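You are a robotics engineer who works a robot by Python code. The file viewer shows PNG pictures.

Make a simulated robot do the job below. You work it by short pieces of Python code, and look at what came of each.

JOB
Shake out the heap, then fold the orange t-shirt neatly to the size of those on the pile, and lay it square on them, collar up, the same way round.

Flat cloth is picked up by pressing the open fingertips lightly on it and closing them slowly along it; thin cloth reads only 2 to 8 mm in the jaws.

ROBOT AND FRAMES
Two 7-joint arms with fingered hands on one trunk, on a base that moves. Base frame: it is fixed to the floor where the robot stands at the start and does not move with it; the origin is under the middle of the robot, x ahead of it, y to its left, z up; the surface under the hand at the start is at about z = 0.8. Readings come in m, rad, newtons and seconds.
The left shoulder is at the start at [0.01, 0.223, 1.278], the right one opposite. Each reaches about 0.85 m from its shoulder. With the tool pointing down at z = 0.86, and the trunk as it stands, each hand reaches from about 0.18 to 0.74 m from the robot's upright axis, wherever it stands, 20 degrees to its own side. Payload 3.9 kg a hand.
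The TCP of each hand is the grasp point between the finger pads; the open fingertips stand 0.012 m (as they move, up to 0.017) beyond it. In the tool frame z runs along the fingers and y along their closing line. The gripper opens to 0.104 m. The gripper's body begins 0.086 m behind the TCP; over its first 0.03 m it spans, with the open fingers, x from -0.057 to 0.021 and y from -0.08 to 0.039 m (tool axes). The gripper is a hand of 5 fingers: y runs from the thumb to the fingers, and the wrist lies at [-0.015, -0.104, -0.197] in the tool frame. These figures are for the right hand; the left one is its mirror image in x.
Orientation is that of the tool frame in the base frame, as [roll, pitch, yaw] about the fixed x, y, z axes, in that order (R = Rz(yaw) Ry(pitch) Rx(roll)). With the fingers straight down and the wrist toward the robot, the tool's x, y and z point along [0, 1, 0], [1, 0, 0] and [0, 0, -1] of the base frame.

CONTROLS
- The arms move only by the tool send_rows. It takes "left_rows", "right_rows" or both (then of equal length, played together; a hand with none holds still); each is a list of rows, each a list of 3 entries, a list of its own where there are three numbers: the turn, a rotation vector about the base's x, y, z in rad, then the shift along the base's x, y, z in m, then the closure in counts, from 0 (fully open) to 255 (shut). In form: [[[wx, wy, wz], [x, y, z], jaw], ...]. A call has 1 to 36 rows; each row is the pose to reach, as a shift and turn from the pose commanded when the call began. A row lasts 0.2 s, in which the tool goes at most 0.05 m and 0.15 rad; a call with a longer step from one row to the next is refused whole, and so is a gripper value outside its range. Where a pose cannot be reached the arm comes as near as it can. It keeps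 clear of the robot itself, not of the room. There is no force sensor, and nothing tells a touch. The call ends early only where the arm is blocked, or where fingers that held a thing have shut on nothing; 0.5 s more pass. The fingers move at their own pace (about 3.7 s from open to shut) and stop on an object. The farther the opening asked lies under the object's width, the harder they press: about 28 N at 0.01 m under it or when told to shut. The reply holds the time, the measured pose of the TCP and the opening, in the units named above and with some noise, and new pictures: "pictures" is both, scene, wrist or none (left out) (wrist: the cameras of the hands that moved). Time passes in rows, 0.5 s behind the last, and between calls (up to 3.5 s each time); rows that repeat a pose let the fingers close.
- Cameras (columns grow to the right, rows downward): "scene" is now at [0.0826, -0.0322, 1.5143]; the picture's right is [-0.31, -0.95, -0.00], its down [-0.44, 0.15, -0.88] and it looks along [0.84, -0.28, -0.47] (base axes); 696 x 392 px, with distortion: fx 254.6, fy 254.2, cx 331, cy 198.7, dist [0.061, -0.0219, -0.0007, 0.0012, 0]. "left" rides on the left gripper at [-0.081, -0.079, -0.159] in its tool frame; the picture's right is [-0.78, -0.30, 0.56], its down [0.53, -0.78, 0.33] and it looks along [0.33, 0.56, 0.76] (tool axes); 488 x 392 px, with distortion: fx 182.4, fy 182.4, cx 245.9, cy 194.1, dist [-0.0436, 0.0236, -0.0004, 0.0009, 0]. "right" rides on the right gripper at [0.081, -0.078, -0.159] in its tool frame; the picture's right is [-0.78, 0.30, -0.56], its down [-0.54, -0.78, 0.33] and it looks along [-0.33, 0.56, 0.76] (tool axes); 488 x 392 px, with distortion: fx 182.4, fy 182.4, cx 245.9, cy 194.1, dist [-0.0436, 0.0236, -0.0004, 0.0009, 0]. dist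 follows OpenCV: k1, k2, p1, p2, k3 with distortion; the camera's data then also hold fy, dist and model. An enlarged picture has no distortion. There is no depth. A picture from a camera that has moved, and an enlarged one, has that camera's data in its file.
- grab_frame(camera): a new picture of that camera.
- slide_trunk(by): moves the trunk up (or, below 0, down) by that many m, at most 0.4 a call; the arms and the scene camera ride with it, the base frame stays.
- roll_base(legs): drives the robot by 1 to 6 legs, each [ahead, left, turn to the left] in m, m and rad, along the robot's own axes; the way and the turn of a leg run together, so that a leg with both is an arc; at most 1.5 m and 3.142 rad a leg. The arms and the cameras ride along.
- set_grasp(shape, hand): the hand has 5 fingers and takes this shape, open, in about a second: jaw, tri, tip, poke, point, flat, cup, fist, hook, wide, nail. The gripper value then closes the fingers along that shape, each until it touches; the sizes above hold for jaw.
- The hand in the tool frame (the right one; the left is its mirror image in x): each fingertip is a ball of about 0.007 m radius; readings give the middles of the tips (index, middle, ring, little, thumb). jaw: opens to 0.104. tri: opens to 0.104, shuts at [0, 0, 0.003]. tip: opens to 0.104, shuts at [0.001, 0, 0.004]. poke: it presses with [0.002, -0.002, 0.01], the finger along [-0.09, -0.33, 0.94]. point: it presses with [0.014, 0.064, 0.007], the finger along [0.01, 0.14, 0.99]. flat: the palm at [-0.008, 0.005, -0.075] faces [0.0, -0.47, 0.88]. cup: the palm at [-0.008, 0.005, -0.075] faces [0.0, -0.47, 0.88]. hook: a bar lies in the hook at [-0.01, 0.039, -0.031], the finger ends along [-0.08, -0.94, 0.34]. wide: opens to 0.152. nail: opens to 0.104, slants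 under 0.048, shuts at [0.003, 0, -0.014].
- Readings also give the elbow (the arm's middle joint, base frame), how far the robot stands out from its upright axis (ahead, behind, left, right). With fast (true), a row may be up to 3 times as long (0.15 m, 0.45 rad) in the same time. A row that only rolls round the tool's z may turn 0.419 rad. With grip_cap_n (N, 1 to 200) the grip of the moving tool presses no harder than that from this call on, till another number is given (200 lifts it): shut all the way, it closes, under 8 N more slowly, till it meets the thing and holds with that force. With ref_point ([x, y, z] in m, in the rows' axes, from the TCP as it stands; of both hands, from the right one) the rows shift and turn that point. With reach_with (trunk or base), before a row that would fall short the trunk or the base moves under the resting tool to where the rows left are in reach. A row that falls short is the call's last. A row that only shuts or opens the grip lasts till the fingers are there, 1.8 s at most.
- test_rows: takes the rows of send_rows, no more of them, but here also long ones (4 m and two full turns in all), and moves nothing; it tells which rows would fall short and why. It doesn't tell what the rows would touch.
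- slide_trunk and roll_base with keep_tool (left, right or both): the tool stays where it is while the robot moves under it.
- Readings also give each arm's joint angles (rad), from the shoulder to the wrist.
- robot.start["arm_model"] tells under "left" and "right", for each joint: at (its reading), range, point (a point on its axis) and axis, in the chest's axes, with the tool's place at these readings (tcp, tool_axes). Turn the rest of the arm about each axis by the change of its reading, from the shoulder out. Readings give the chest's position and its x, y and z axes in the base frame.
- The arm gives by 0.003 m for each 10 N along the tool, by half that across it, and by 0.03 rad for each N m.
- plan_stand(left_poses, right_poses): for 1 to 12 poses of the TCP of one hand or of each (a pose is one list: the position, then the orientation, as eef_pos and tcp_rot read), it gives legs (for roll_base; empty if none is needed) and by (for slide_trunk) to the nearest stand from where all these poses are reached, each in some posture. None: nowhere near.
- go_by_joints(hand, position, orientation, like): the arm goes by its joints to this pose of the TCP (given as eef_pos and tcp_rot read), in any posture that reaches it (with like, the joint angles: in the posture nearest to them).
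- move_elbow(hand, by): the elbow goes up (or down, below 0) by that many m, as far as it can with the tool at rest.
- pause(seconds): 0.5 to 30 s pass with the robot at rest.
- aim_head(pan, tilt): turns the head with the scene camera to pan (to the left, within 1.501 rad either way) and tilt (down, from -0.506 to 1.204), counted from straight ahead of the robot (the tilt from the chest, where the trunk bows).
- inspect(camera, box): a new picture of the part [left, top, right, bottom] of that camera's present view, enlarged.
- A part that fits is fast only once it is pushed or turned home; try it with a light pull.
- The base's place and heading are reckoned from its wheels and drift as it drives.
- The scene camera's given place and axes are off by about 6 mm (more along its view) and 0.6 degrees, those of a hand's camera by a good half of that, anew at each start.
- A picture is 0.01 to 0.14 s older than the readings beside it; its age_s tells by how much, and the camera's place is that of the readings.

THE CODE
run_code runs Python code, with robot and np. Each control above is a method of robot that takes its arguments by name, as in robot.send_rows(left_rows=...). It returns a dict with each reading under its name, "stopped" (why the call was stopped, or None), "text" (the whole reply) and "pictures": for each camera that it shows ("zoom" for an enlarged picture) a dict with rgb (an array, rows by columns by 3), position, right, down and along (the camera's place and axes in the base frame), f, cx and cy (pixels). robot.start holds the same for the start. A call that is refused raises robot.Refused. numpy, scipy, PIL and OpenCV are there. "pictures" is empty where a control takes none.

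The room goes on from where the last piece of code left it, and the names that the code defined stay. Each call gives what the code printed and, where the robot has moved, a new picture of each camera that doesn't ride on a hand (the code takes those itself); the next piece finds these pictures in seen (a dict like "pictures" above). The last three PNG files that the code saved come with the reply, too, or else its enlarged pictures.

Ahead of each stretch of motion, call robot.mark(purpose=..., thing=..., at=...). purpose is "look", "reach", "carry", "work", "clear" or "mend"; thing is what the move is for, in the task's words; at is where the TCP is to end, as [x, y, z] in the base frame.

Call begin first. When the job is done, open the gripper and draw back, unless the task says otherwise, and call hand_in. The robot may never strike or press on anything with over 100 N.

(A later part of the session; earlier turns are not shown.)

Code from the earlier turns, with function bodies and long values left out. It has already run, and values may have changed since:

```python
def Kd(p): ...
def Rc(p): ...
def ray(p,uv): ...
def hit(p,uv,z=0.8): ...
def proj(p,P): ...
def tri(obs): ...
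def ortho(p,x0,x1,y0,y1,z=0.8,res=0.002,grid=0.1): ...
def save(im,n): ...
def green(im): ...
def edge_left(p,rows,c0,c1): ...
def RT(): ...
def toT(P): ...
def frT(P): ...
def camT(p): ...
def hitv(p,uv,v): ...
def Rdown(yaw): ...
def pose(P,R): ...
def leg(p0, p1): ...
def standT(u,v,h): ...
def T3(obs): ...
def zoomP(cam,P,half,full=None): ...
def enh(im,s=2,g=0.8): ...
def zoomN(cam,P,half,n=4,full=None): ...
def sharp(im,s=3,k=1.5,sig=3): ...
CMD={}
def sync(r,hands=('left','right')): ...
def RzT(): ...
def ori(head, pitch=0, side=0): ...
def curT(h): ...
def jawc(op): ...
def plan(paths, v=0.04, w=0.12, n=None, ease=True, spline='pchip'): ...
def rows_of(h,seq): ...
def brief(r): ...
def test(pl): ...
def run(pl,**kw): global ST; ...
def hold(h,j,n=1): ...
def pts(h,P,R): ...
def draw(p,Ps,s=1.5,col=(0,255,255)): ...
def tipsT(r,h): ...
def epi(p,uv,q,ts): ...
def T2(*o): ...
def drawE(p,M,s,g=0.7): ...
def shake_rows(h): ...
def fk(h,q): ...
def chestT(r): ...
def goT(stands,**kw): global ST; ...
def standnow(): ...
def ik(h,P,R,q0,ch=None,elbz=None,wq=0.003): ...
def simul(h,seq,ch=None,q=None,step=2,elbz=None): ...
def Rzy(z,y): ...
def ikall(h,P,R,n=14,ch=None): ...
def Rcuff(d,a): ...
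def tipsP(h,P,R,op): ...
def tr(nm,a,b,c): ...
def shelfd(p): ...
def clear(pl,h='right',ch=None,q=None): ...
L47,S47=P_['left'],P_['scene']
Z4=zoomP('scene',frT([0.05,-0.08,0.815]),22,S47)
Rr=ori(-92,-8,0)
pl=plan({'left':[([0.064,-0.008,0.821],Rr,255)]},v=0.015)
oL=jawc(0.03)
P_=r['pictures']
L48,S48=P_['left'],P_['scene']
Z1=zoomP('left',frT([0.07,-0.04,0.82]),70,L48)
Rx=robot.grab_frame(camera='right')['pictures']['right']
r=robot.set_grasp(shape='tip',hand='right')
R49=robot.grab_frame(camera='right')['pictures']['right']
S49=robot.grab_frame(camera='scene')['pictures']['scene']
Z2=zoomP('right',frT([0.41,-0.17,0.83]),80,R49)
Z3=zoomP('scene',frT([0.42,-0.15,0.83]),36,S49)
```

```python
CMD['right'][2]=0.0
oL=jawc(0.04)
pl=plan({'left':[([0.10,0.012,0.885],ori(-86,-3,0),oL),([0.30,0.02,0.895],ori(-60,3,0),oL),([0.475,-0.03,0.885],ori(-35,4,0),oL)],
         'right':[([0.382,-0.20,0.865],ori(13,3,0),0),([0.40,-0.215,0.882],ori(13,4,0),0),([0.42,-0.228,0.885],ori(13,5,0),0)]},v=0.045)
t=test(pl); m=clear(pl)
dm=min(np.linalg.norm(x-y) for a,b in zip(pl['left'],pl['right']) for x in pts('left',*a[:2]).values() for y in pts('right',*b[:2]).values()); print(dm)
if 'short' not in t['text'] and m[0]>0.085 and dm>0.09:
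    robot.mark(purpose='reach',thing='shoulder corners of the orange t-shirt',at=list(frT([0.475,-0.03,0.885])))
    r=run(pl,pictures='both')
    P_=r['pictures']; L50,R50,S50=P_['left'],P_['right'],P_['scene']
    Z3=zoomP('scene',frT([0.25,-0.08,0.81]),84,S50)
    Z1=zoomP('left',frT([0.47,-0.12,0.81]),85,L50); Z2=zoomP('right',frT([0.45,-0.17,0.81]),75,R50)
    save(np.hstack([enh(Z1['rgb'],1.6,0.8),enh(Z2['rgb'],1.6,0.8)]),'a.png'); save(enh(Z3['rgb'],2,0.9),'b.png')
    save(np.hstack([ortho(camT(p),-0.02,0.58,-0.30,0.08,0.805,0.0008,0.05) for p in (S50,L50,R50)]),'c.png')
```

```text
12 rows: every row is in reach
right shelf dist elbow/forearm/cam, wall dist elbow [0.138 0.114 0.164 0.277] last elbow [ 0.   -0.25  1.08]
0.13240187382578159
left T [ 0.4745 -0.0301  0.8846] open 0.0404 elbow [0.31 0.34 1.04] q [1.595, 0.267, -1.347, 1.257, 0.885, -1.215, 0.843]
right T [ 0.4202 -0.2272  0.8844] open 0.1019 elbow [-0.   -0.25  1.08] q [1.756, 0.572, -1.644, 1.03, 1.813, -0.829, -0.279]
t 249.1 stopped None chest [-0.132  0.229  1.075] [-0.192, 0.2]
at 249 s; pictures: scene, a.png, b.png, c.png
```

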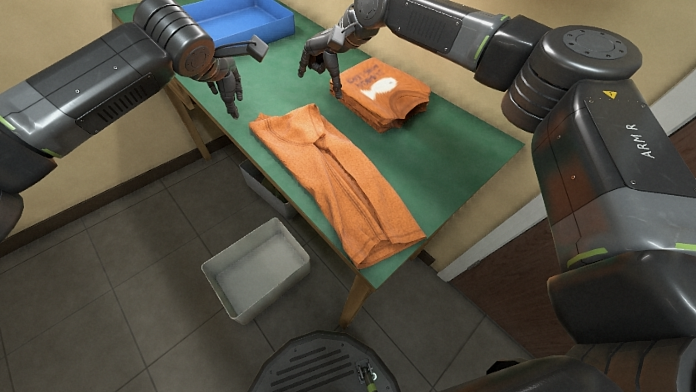

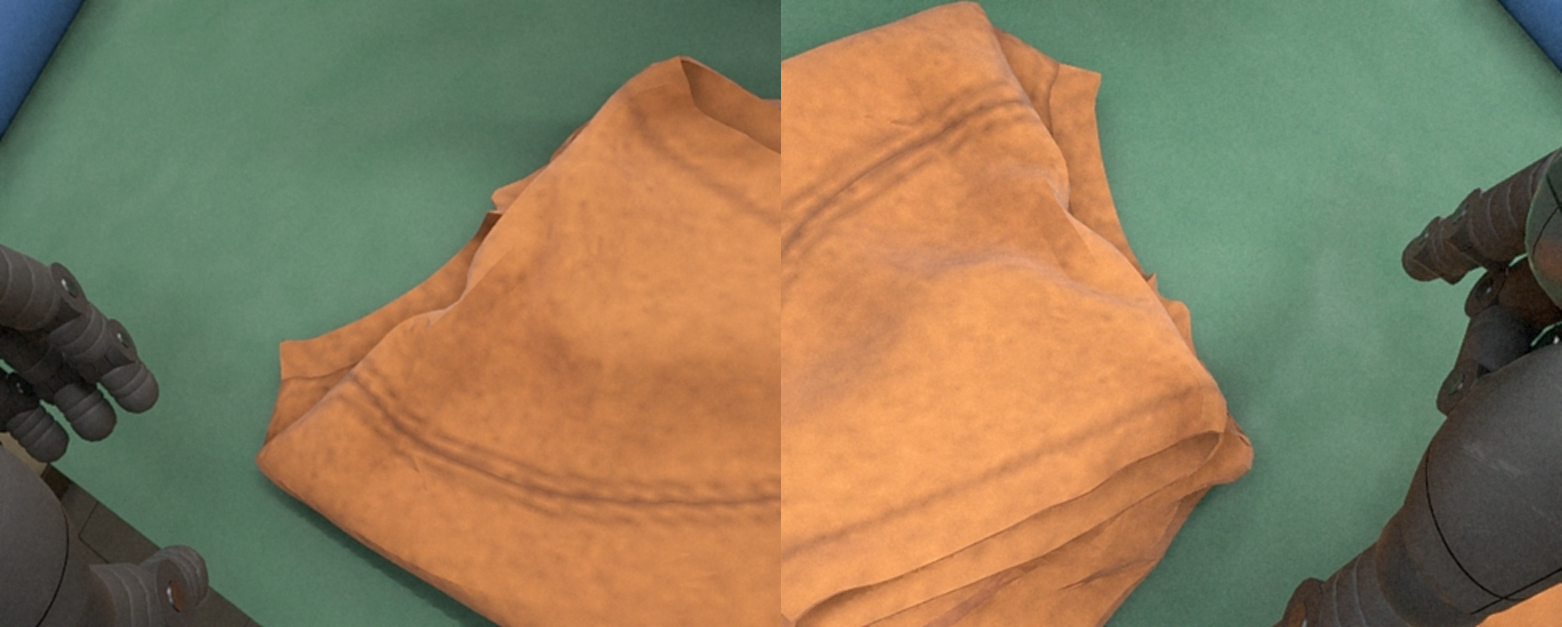

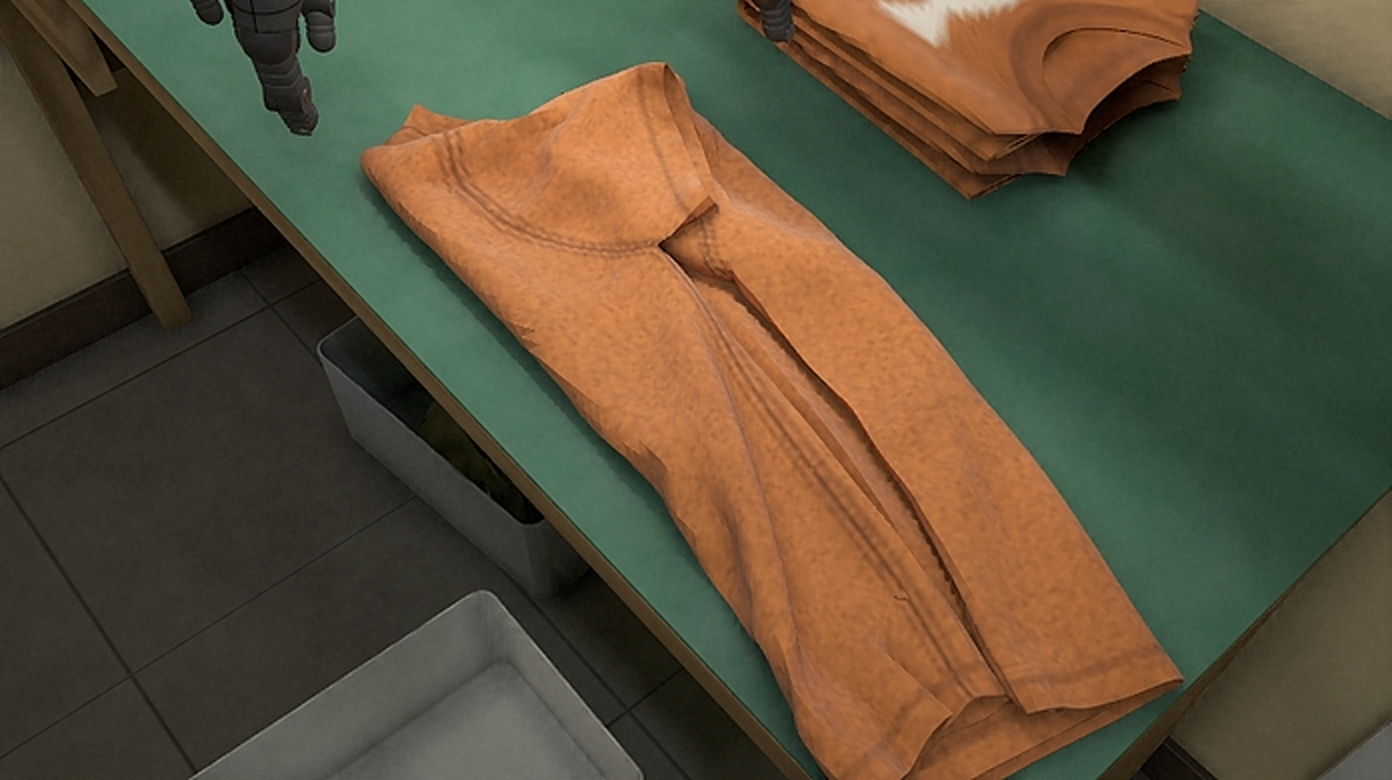

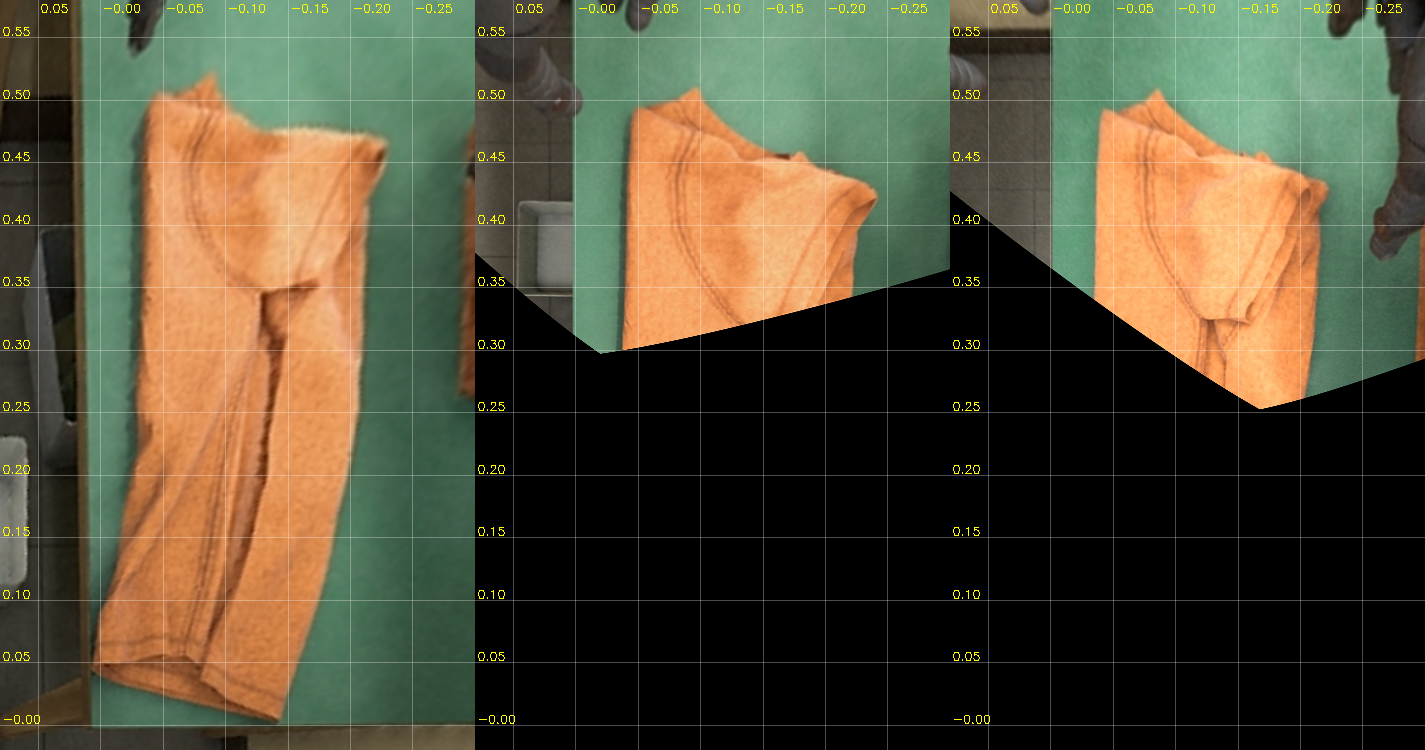

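```python
Z1=zoomP('left',frT([0.435,-0.20,0.81]),30,L50); Z2=zoomP('right',frT([0.435,-0.20,0.81]),36,R50); Z3=zoomP('scene',frT([0.435,-0.19,0.81]),20,S50)
save(np.hstack([enh(Z1['rgb'],1.6,0.8),enh(Z2['rgb'],1.6,0.8)]),'a.png')
RLs=ori(-15,-2,-12); RRs=ori(0,-3,12)
PLs=np.array([0.482,-0.060,0.8135]); PRs=np.array([0.427,-0.197,0.8135])
print(tipsP('left',PLs,RLs,0.044)); print(tipsP('right',PRs,RRs,0.044))
print(pts('left',PLs,RLs),pts('right',PRs,RRs))
up=np.array([0,0,0.045])
pl=plan({'left':[(PLs+up,RLs,jawc(0.044)),(PLs,RLs,jawc(0.044))],'right':[(PRs+up,RRs,jawc(0.05)),(PRs,RRs,jawc(0.044))]},v=0.02)
t=test(pl); m=clear(pl); simul('right',pl['right'],step=4); simul('left',pl['left'],step=4)
M=np.vstack([tipsP('left',PLs,RLs,0.044)[[0,1,2,4]],tipsP('right',PRs,RRs,0.044)[[0,1,2,4]]])
Z4=zoomP('left',frT([0.47,-0.12,0.81]),85,L50); Z5=zoomP('right',frT([0.45,-0.15,0.81]),75,R50)
save(np.hstack([drawE(Z4,M,1.6),drawE(Z5,M,1.6)]),'b.png')
```

```text
[[ 0.5082 -0.0739  0.8098]
 [ 0.5124 -0.0579  0.8063]
 [ 0.5169 -0.041   0.8067]
 [ 0.5215 -0.0251  0.8174]
 [ 0.4537 -0.0531  0.8116]]
[[ 0.4558 -0.1903  0.8093]
 [ 0.4556 -0.2069  0.8058]
 [ 0.4557 -0.2244  0.8062]
 [ 0.4562 -0.241   0.8169]
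 [ 0.3979 -0.1964  0.8121]]
{'wrist': array([0.4024, 0.0189, 1.0066]), 'cam': array([ 0.3996, -0.0857,  0.9885])} {'wrist': array([ 0.3331, -0.2526,  1.0083]), 'cam': array([ 0.3571, -0.1508,  0.9898])}
8 rows: every row is in reach
right shelf dist elbow/forearm/cam, wall dist elbow [0.139 0.114 0.163 0.298] last elbow [ 0.03 -0.23  1.05]
[ 0.421 -0.222  0.884] err 0.0000 elb [ 0.01 -0.25  1.08] [ 1.76  0.56 -1.65  1.01  1.82 -0.84 -0.24]
[ 0.427 -0.197  0.853] err 0.0000 elb [ 0.03 -0.23  1.07] [ 1.72  0.46 -1.68  0.89  1.86 -0.9  -0.01]
[ 0.427 -0.197  0.814] err 0.0000 elb [ 0.03 -0.23  1.05] [ 1.66  0.45 -1.68  0.87  1.85 -0.84 -0.04]
[ 0.476 -0.036  0.884] err 0.0000 elb [0.31 0.33 1.03] [ 1.59  0.24 -1.34  1.21  0.88 -1.22  0.88]
[ 0.482 -0.06   0.853] err 0.0000 elb [0.3  0.3  1.02] [ 1.54  0.14 -1.3   1.04  0.84 -1.22  1.16]
[ 0.482 -0.06   0.814] err 0.0000 elb [0.3 0.3 1. ] [ 1.48  0.13 -1.33  1.02  0.81 -1.16  1.18]
at 249 s; pictures: scene, a.png, b.png
```

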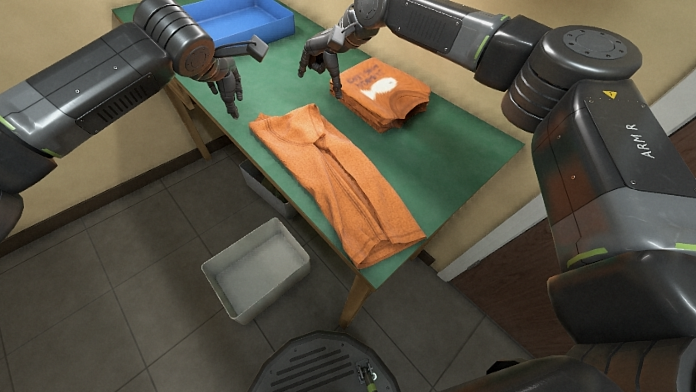

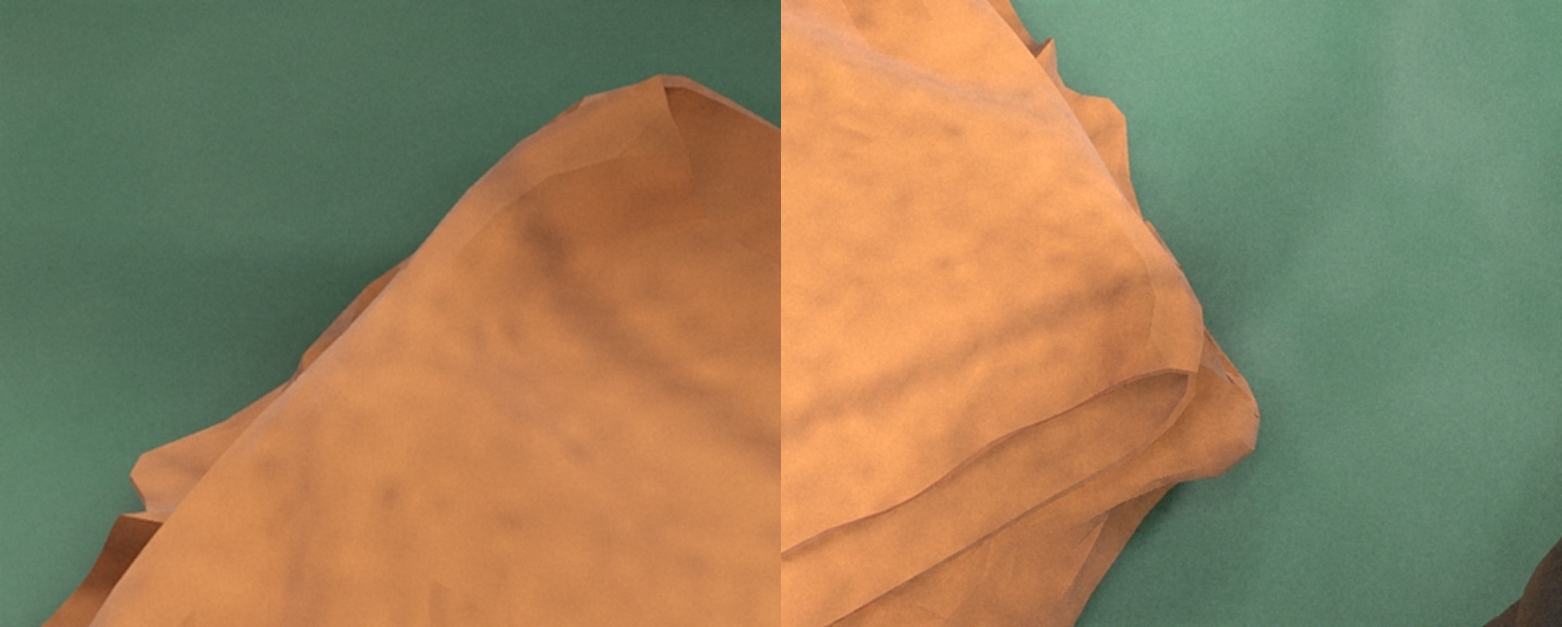

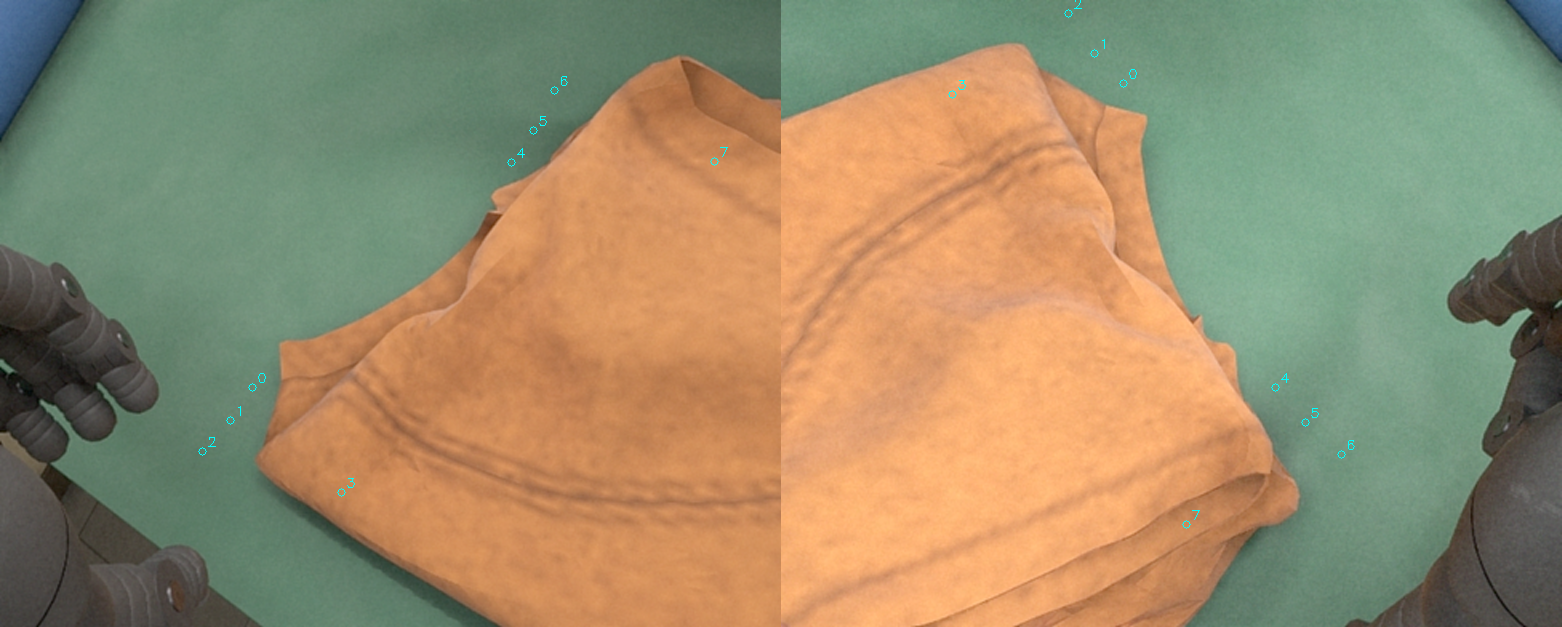

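```python
robot.mark(purpose='reach',thing='shoulder corners of the orange t-shirt',at=list(frT([0.482,-0.061,0.826])))
r=robot.set_grasp(shape='jaw',hand='right'); ST=r
RLs=ori(-18,1,-12); RRs=ori(-6,-2,13)
PLs=np.array([0.482,-0.062,0.8135]); PRs=np.array([0.423,-0.191,0.8142])
print(tipsP('left',PLs,RLs,0.044)); print(tipsP('right',PRs,RRs,0.046))
print(pts('left',PLs,RLs),pts('right',PRs,RRs))
z=np.array([0,0,1.])
pl=plan({'left':[(PLs+0.05*z,RLs,jawc(0.044)),(PLs+0.03*z,RLs,jawc(0.044)),(PLs+0.010*z,RLs,jawc(0.044))],'right':[(PRs+0.055*z,RRs,jawc(0.06)),(PRs+0.035*z,RRs,jawc(0.046)),(PRs+0.016*z,RRs,jawc(0.046))]},v=0.013)
t=test(pl); m=clear(pl)
if 'short' not in t['text'] and m[0]>0.085:
    r=run(pl,pictures='both')
    P_=r['pictures']; L51,R51,S51=P_['left'],P_['right'],P_['scene']
    Z1=zoomP('left',frT(PLs),50,L51); Z2=zoomP('right',frT(PRs),50,R51); Z3=zoomP('scene',frT([0.45,-0.13,0.81]),32,S51)
    save(np.hstack([enh(Z1['rgb'],1.6,0.8),enh(Z2['rgb'],1.6,0.8)]),'a.png'); save(enh(Z3['rgb'],2,0.9),'b.png')
    print(tipsT(r,'left')); print(tipsT(r,'right'))
```

```text
[[ 0.5076 -0.0773  0.8113]
 [ 0.5127 -0.0616  0.8078]
 [ 0.5181 -0.0449  0.8082]
 [ 0.5231 -0.0291  0.819 ]
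 [ 0.4543 -0.0536  0.8101]]
[[ 0.4534 -0.1874  0.8106]
 [ 0.4516 -0.2039  0.8068]
 [ 0.4497 -0.2212  0.8069]
 [ 0.4484 -0.238   0.8173]
 [ 0.3932 -0.1872  0.8123]]
{'wrist': array([0.3971, 0.0241, 1.0012]), 'cam': array([ 0.3897, -0.0806,  0.9845])} {'wrist': array([ 0.32  , -0.2394,  1.0063]), 'cam': array([ 0.355 , -0.1405,  0.99  ])}
9 rows: every row is in reach
right shelf dist elbow/forearm/cam, wall dist elbow [0.134 0.113 0.164 0.297] last elbow [ 0.02 -0.24  1.07]
left T [ 0.4818 -0.0621  0.8231] open 0.0437 elbow [0.3  0.31 1.  ] q [1.485, 0.161, -1.332, 1.08, 0.78, -1.14, 1.166]
right T [ 0.4233 -0.1908  0.8297] open 0.0454 elbow [ 0.02 -0.24  1.07] q [1.719, 0.504, -1.749, 1.021, 1.773, -0.782, 0.211]
t 252.6 stopped None chest [-0.132  0.228  1.074] [-0.192, 0.2]
[[ 0.5074 -0.0771  0.8199]
 [ 0.5125 -0.0618  0.8169]
 [ 0.5179 -0.0446  0.8182]
 [ 0.5253 -0.0287  0.8266]
 [ 0.4539 -0.0527  0.8197]]
[[ 0.4539 -0.1875  0.8259]
 [ 0.4521 -0.204   0.8224]
 [ 0.451  -0.2203  0.8218]
 [ 0.4504 -0.2388  0.831 ]
 [ 0.3921 -0.1869  0.8276]]
at 253 s; pictures: scene, a.png, b.png
```

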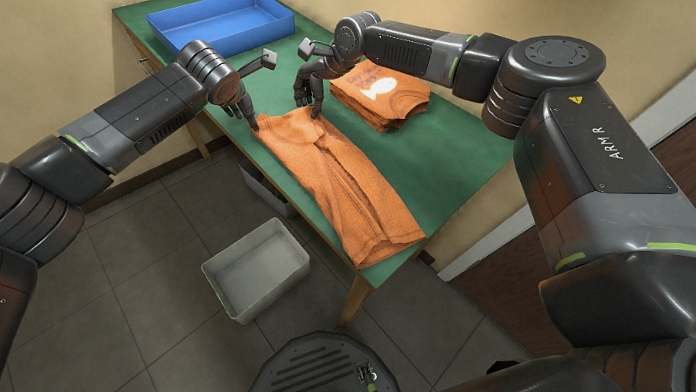

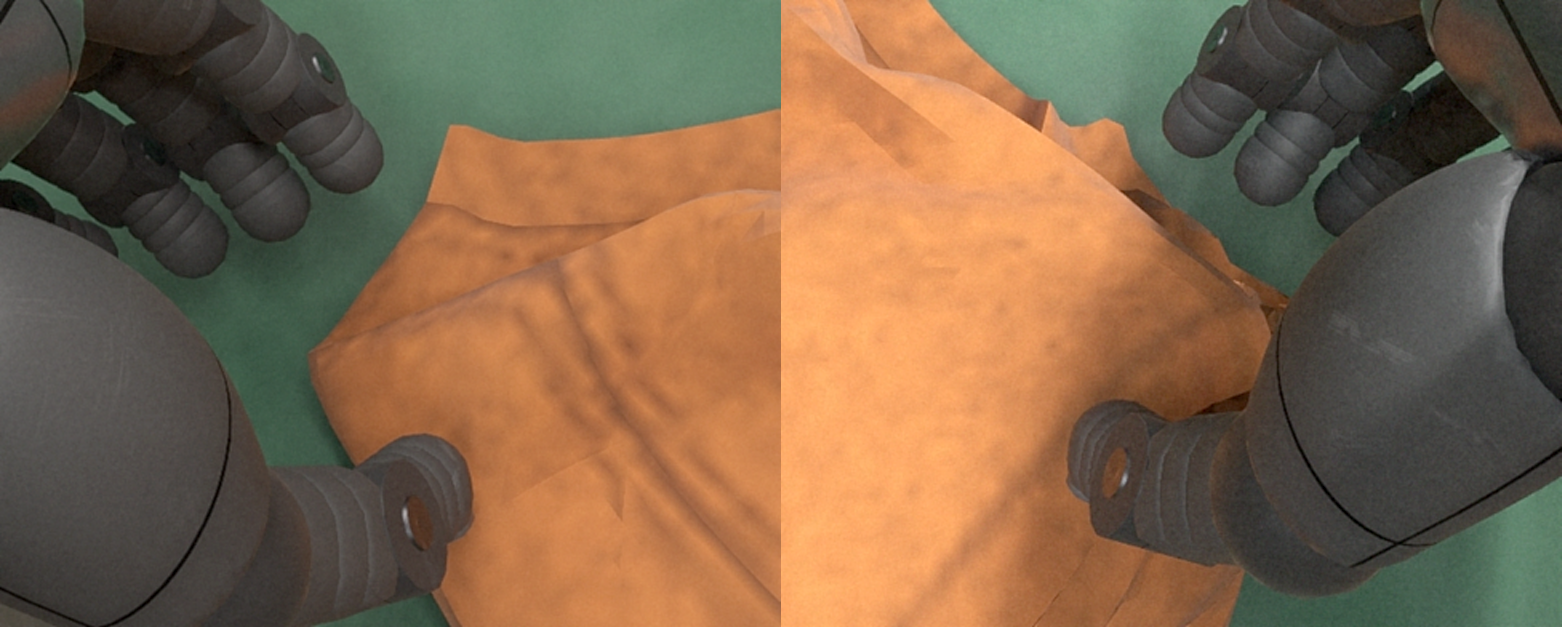

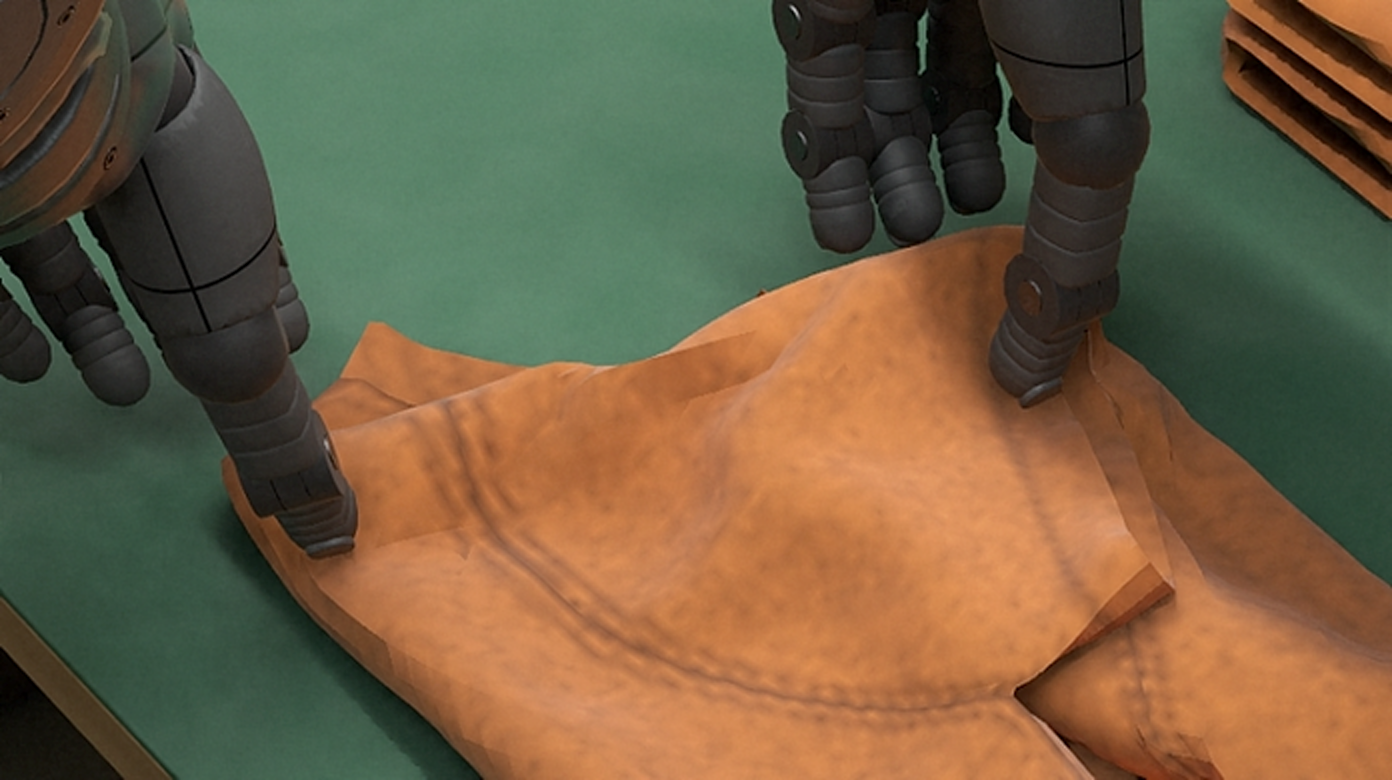

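```python
robot.mark(purpose='work',thing='shoulder corners of the orange t-shirt',at=list(frT([0.47,-0.062,0.85])))
PLs=np.array([0.480,-0.065,0.8130]); PRs=np.array([0.423,-0.191,0.8138])
oL=jawc(0.044); oR=jawc(0.046)
r=run({'left':[(PLs+0.005*z,RLs,oL),(PLs,RLs,oL),(PLs,RLs,255),(PLs,RLs,255)],'right':[(PRs+0.007*z,RRs,oR),(PRs,RRs,oR),(PRs,RRs,255),(PRs,RRs,255)]},pictures='both')
P_=r['pictures']; L52,R52,S52=P_['left'],P_['right'],P_['scene']
Z1=zoomP('left',frT(PLs),50,L52); Z2=zoomP('right',frT(PRs),50,R52); Z3=zoomP('scene',frT([0.45,-0.13,0.81]),32,S52)
save(np.hstack([enh(Z1['rgb'],1.6,0.8),enh(Z2['rgb'],1.6,0.8)]),'a.png'); save(enh(Z3['rgb'],2,0.9),'b.png')
print(tipsT(r,'left')); print(tipsT(r,'right'))
```

```text
left T [ 0.4788 -0.065   0.8145] open 0.0 elbow [0.3  0.31 0.99] q [1.47, 0.148, -1.335, 1.063, 0.768, -1.124, 1.169]
right T [ 0.4233 -0.1897  0.8166] open 0.0 elbow [ 0.02 -0.24  1.06] q [1.689, 0.496, -1.744, 1.004, 1.768, -0.766, 0.199]
t 256.8 stopped None chest [-0.133  0.229  1.074] [-0.192, 0.2]
[[ 0.4796 -0.0712  0.8125]
 [ 0.4822 -0.0565  0.8076]
 [ 0.4869 -0.039   0.8078]
 [ 0.4941 -0.0234  0.8179]
 [ 0.4672 -0.0629  0.8119]]
[[ 0.4223 -0.1828  0.8153]
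 [ 0.4222 -0.2009  0.8105]
 [ 0.4199 -0.2155  0.8103]
 [ 0.4196 -0.233   0.8187]
 [ 0.4063 -0.1869  0.815 ]]
at 257 s; pictures: scene, a.png, b.png
```

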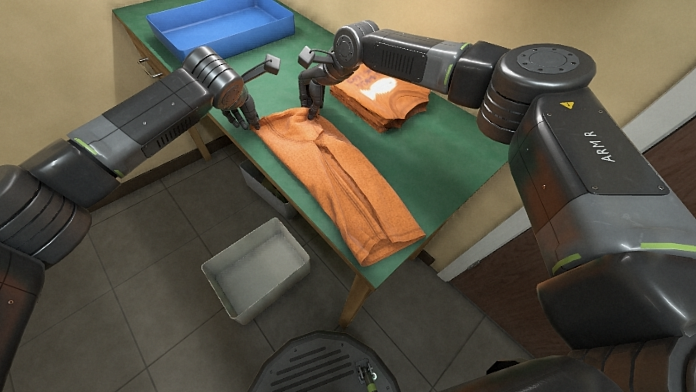

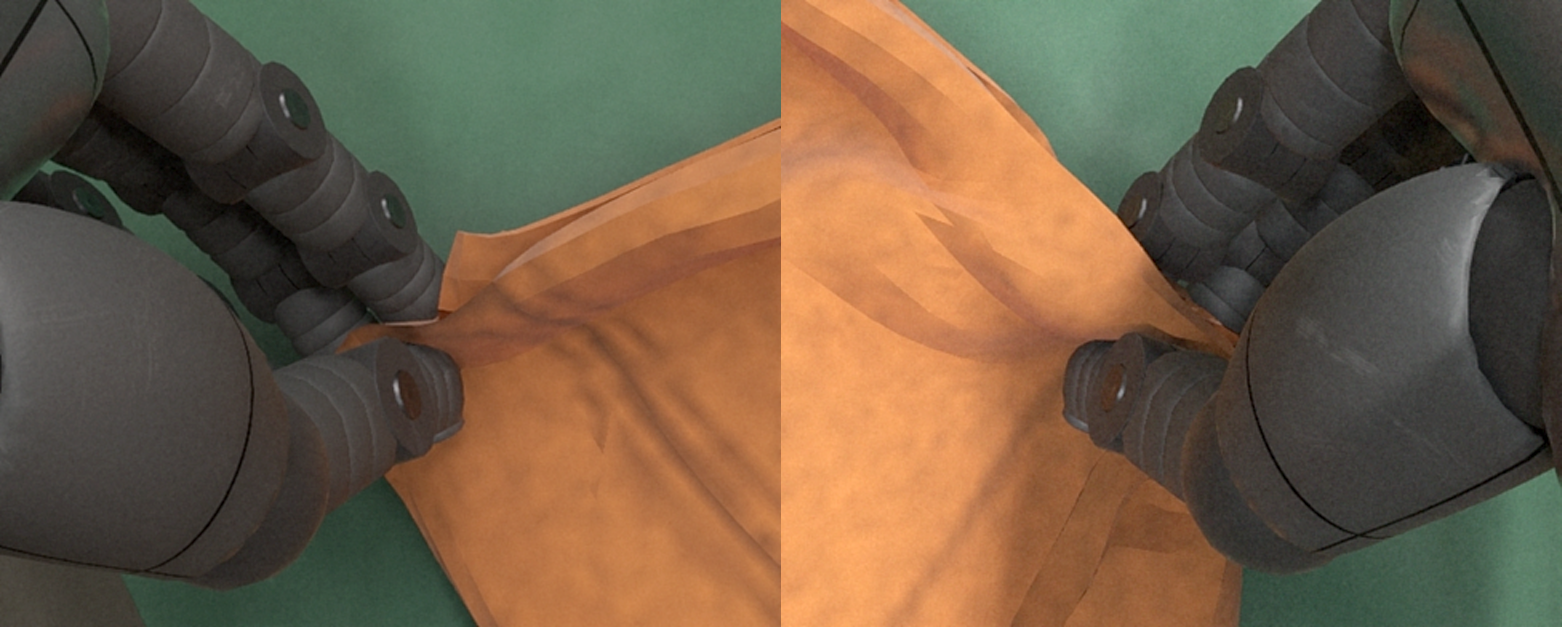

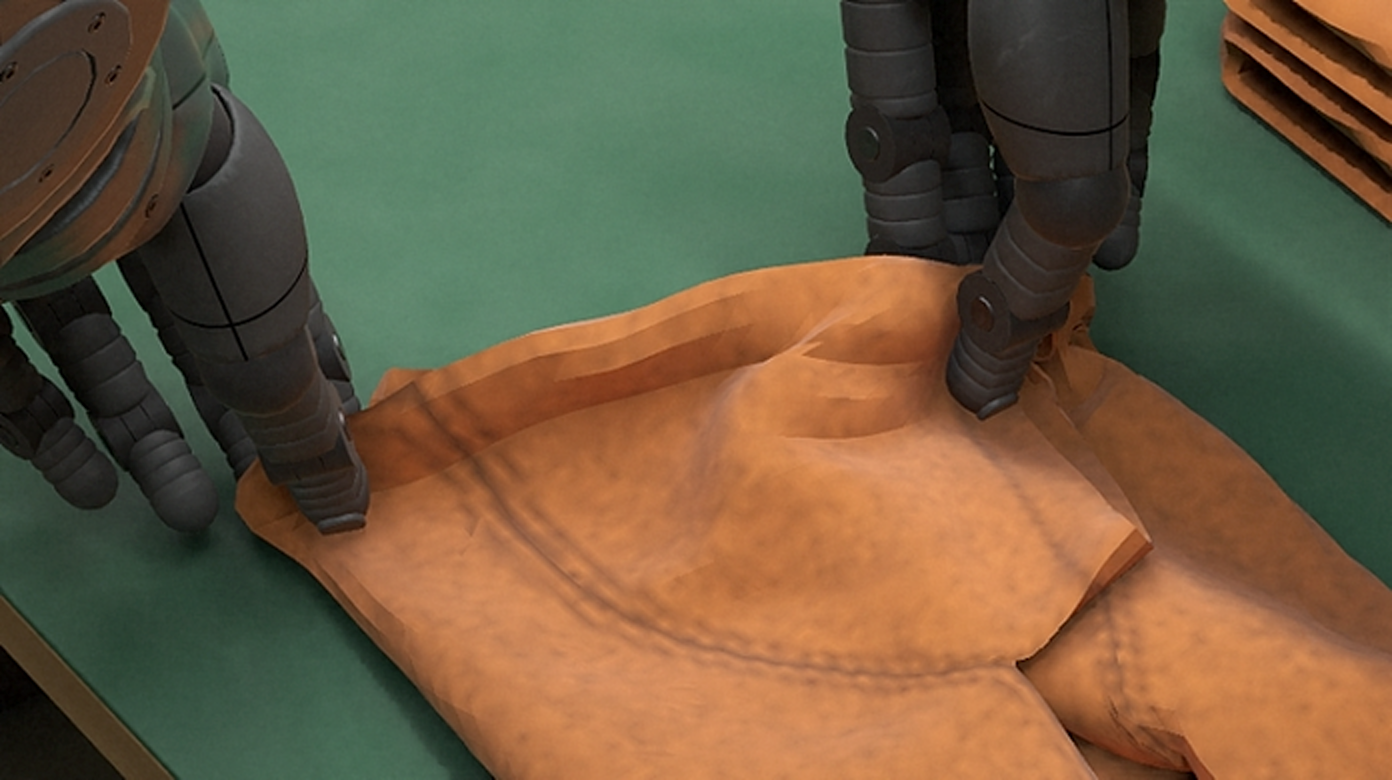

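```python
def camd(pl): return min(np.linalg.norm(x-y) for a,b in zip(pl['left'],pl['right']) for x in pts('left',*a[:2]).values() for y in pts('right',*b[:2]).values())
pl=plan({'left':[([0.470,-0.062,0.85],ori(-20,4,-12),255),([0.435,-0.05,0.905],ori(-25,12,-12),255)],
         'right':[([0.414,-0.192,0.85],ori(-6,3,13),255),([0.385,-0.188,0.905],ori(-5,12,13),255)]},v=0.02)
t=test(pl); m=clear(pl); print(camd(pl))
if 'short' not in t['text'] and m[0]>0.085:
    robot.mark(purpose='work',thing='fold the orange t-shirt in half',at=list(frT([0.435,-0.05,0.905])))
    r=run(pl,pictures='both')
    P_=r['pictures']; L53,R53,S53=P_['left'],P_['right'],P_['scene']
    Z3=zoomP('scene',frT([0.3,-0.11,0.84]),70,S53)
    save(np.hstack([enh(L53['rgb'],1.6,0.8),enh(R53['rgb'],1.6,0.8)]),'a.png'); save(enh(Z3['rgb'],2,0.9),'b.png')
```

```text
7 rows: every row is in reach
right shelf dist elbow/forearm/cam, wall dist elbow [0.139 0.117 0.161 0.263] last elbow [-0.06 -0.29  1.1 ]
0.06828421310849046
left T [ 0.4353 -0.0504  0.9043] open 0.0 elbow [0.31 0.36 1.02] q [1.557, 0.318, -1.347, 1.511, 0.681, -1.222, 1.281]
right T [ 0.385  -0.1874  0.905 ] open 0.0 elbow [-0.06 -0.29  1.1 ] q [1.85, 0.775, -1.78, 1.473, 1.539, -0.595, 0.475]
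t 262.7 stopped None chest [-0.132  0.229  1.075] [-0.192, 0.2]
at 263 s; pictures: scene, a.png, b.png
```

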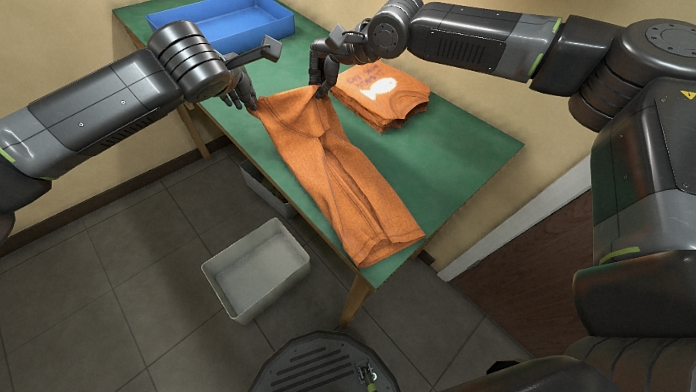

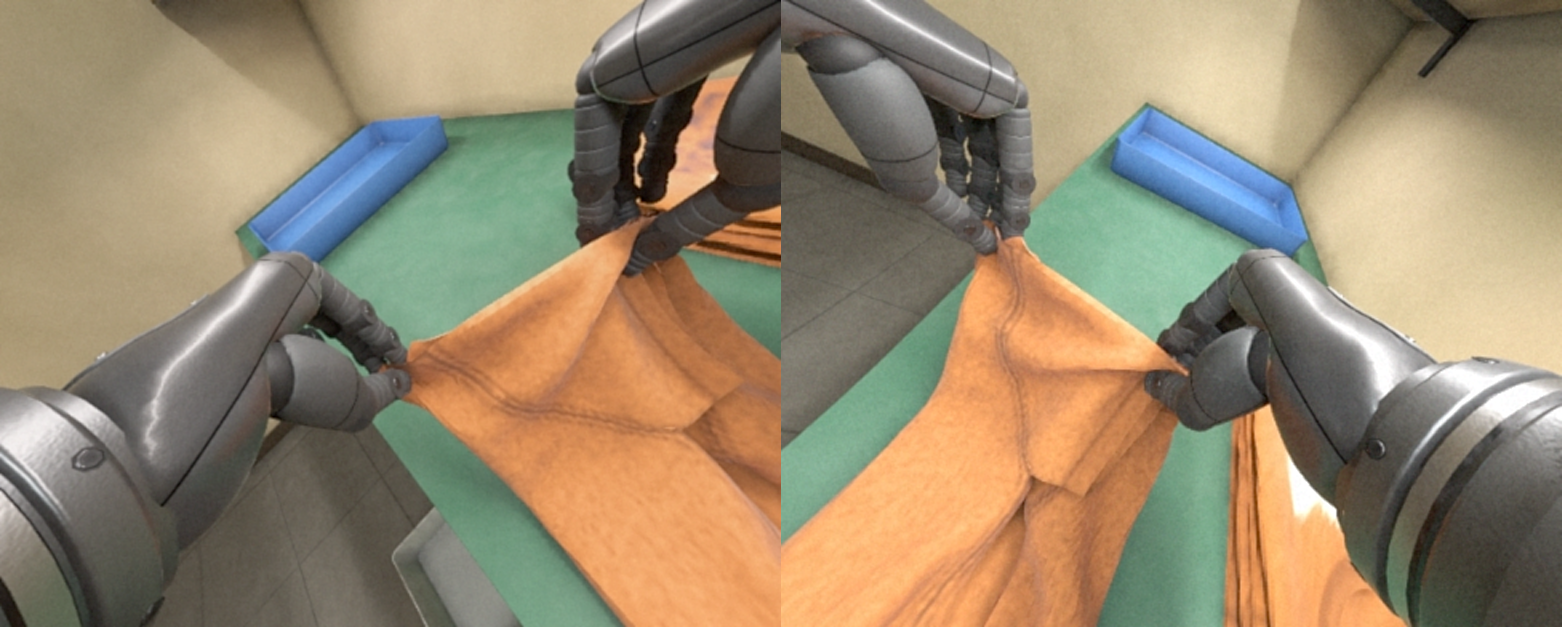

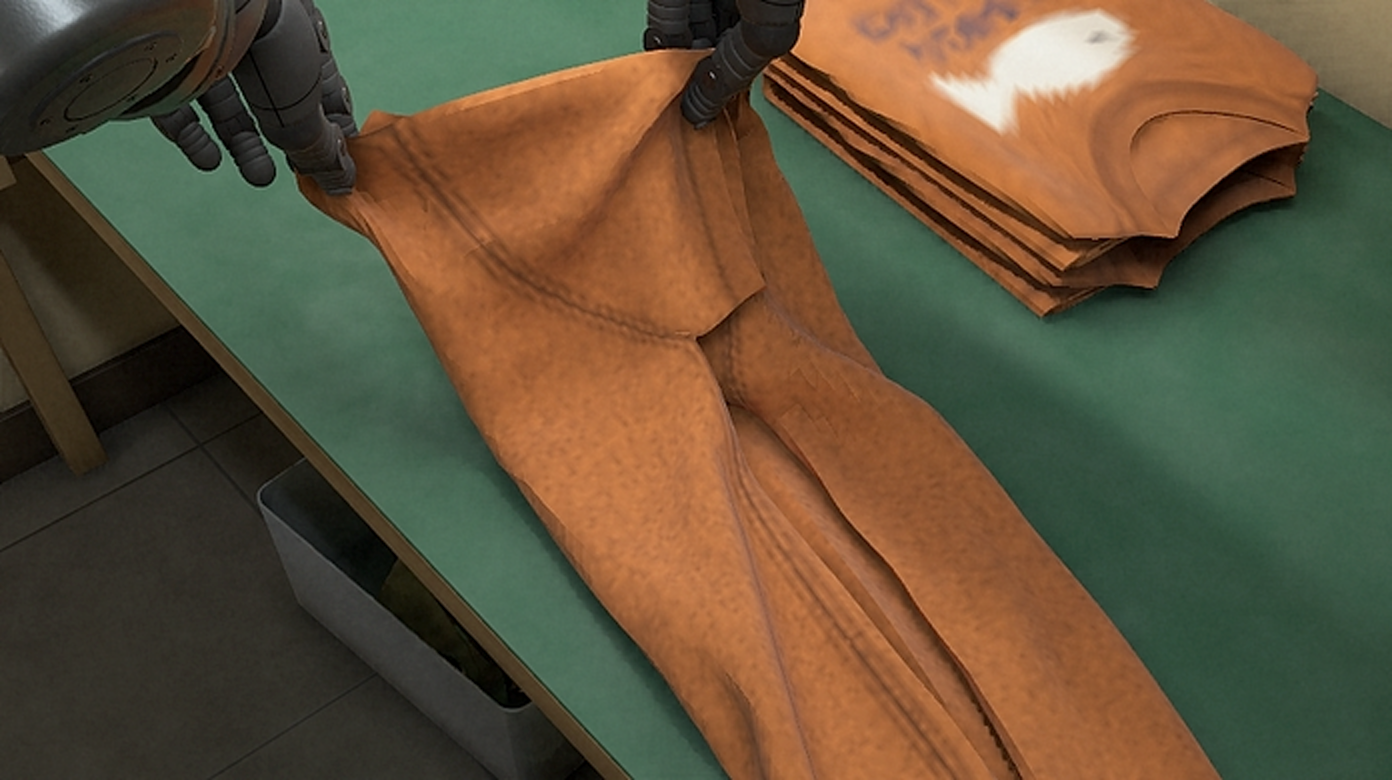

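```python
pl=plan({'left':[([0.38,-0.05,0.953],ori(-30,24,-12),255)],
         'right':[([0.333,-0.188,0.953],ori(-4,24,13),255)]},v=0.02)
t=test(pl); m=clear(pl); print(camd(pl), standnow())
if 'short' not in t['text'] and m[0]>0.085:
    robot.mark(purpose='work',thing='fold the orange t-shirt in half',at=list(frT([0.15,-0.025,0.953])))
    r=run(pl)
    s=standnow()
    r=goT([(s[0]-0.225,s[1]+0.025,s[2])])
    S54=r['pictures']['scene']
    L54=robot.grab_frame(camera='left')['pictures']['left']; R54=robot.grab_frame(camera='right')['pictures']['right']
    Z3=zoomP('scene',frT([0.14,-0.09,0.86]),70,S54)
    save(np.hstack([enh(L54['rgb'],1.6,0.8),enh(R54['rgb'],1.6,0.8)]),'a.png'); save(enh(Z3['rgb'],2,0.9),'b.png')
    save(np.hstack([ortho(camT(p),-0.08,0.52,-0.30,0.08,0.805,0.0008,0.05) for p in (S54,L54,R54)]),'c.png')
```

```text
6 rows: every row is in reach
right shelf dist elbow/forearm/cam, wall dist elbow [0.143 0.107 0.145 0.239] last elbow [-0.14 -0.31  1.1 ]
0.1009289336792894 [ -0.1436   0.2354 -24.7518]
left T [ 0.3792 -0.0503  0.9524] open 0.0 elbow [0.32 0.38 1.03] q [1.583, 0.368, -1.36, 1.808, 0.501, -1.297, 1.407]
right T [ 0.3331 -0.1877  0.9533] open 0.0 elbow [-0.14 -0.31  1.1 ] q [1.911, 1.021, -1.777, 1.791, 1.286, -0.459, 0.663]
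t 264.4 stopped None chest [-0.133  0.228  1.073] [-0.192, 0.2]
left T [ 0.1489 -0.018   0.9542] open 0.0 elbow [0.09 0.41 1.03] q [1.578, 0.374, -1.36, 1.808, 0.492, -1.29, 1.408]
right T [ 0.1028 -0.1558  0.9548] open 0.0 elbow [-0.36 -0.28  1.1 ] q [1.909, 1.016, -1.777, 1.785, 1.286, -0.459, 0.665]
t 266.0 stopped None chest [-0.367  0.258  1.073] [-0.191, 0.201]
stand [ -0.3731   0.2666 -24.8091]
at 266 s; pictures: scene, a.png, b.png, c.png
```

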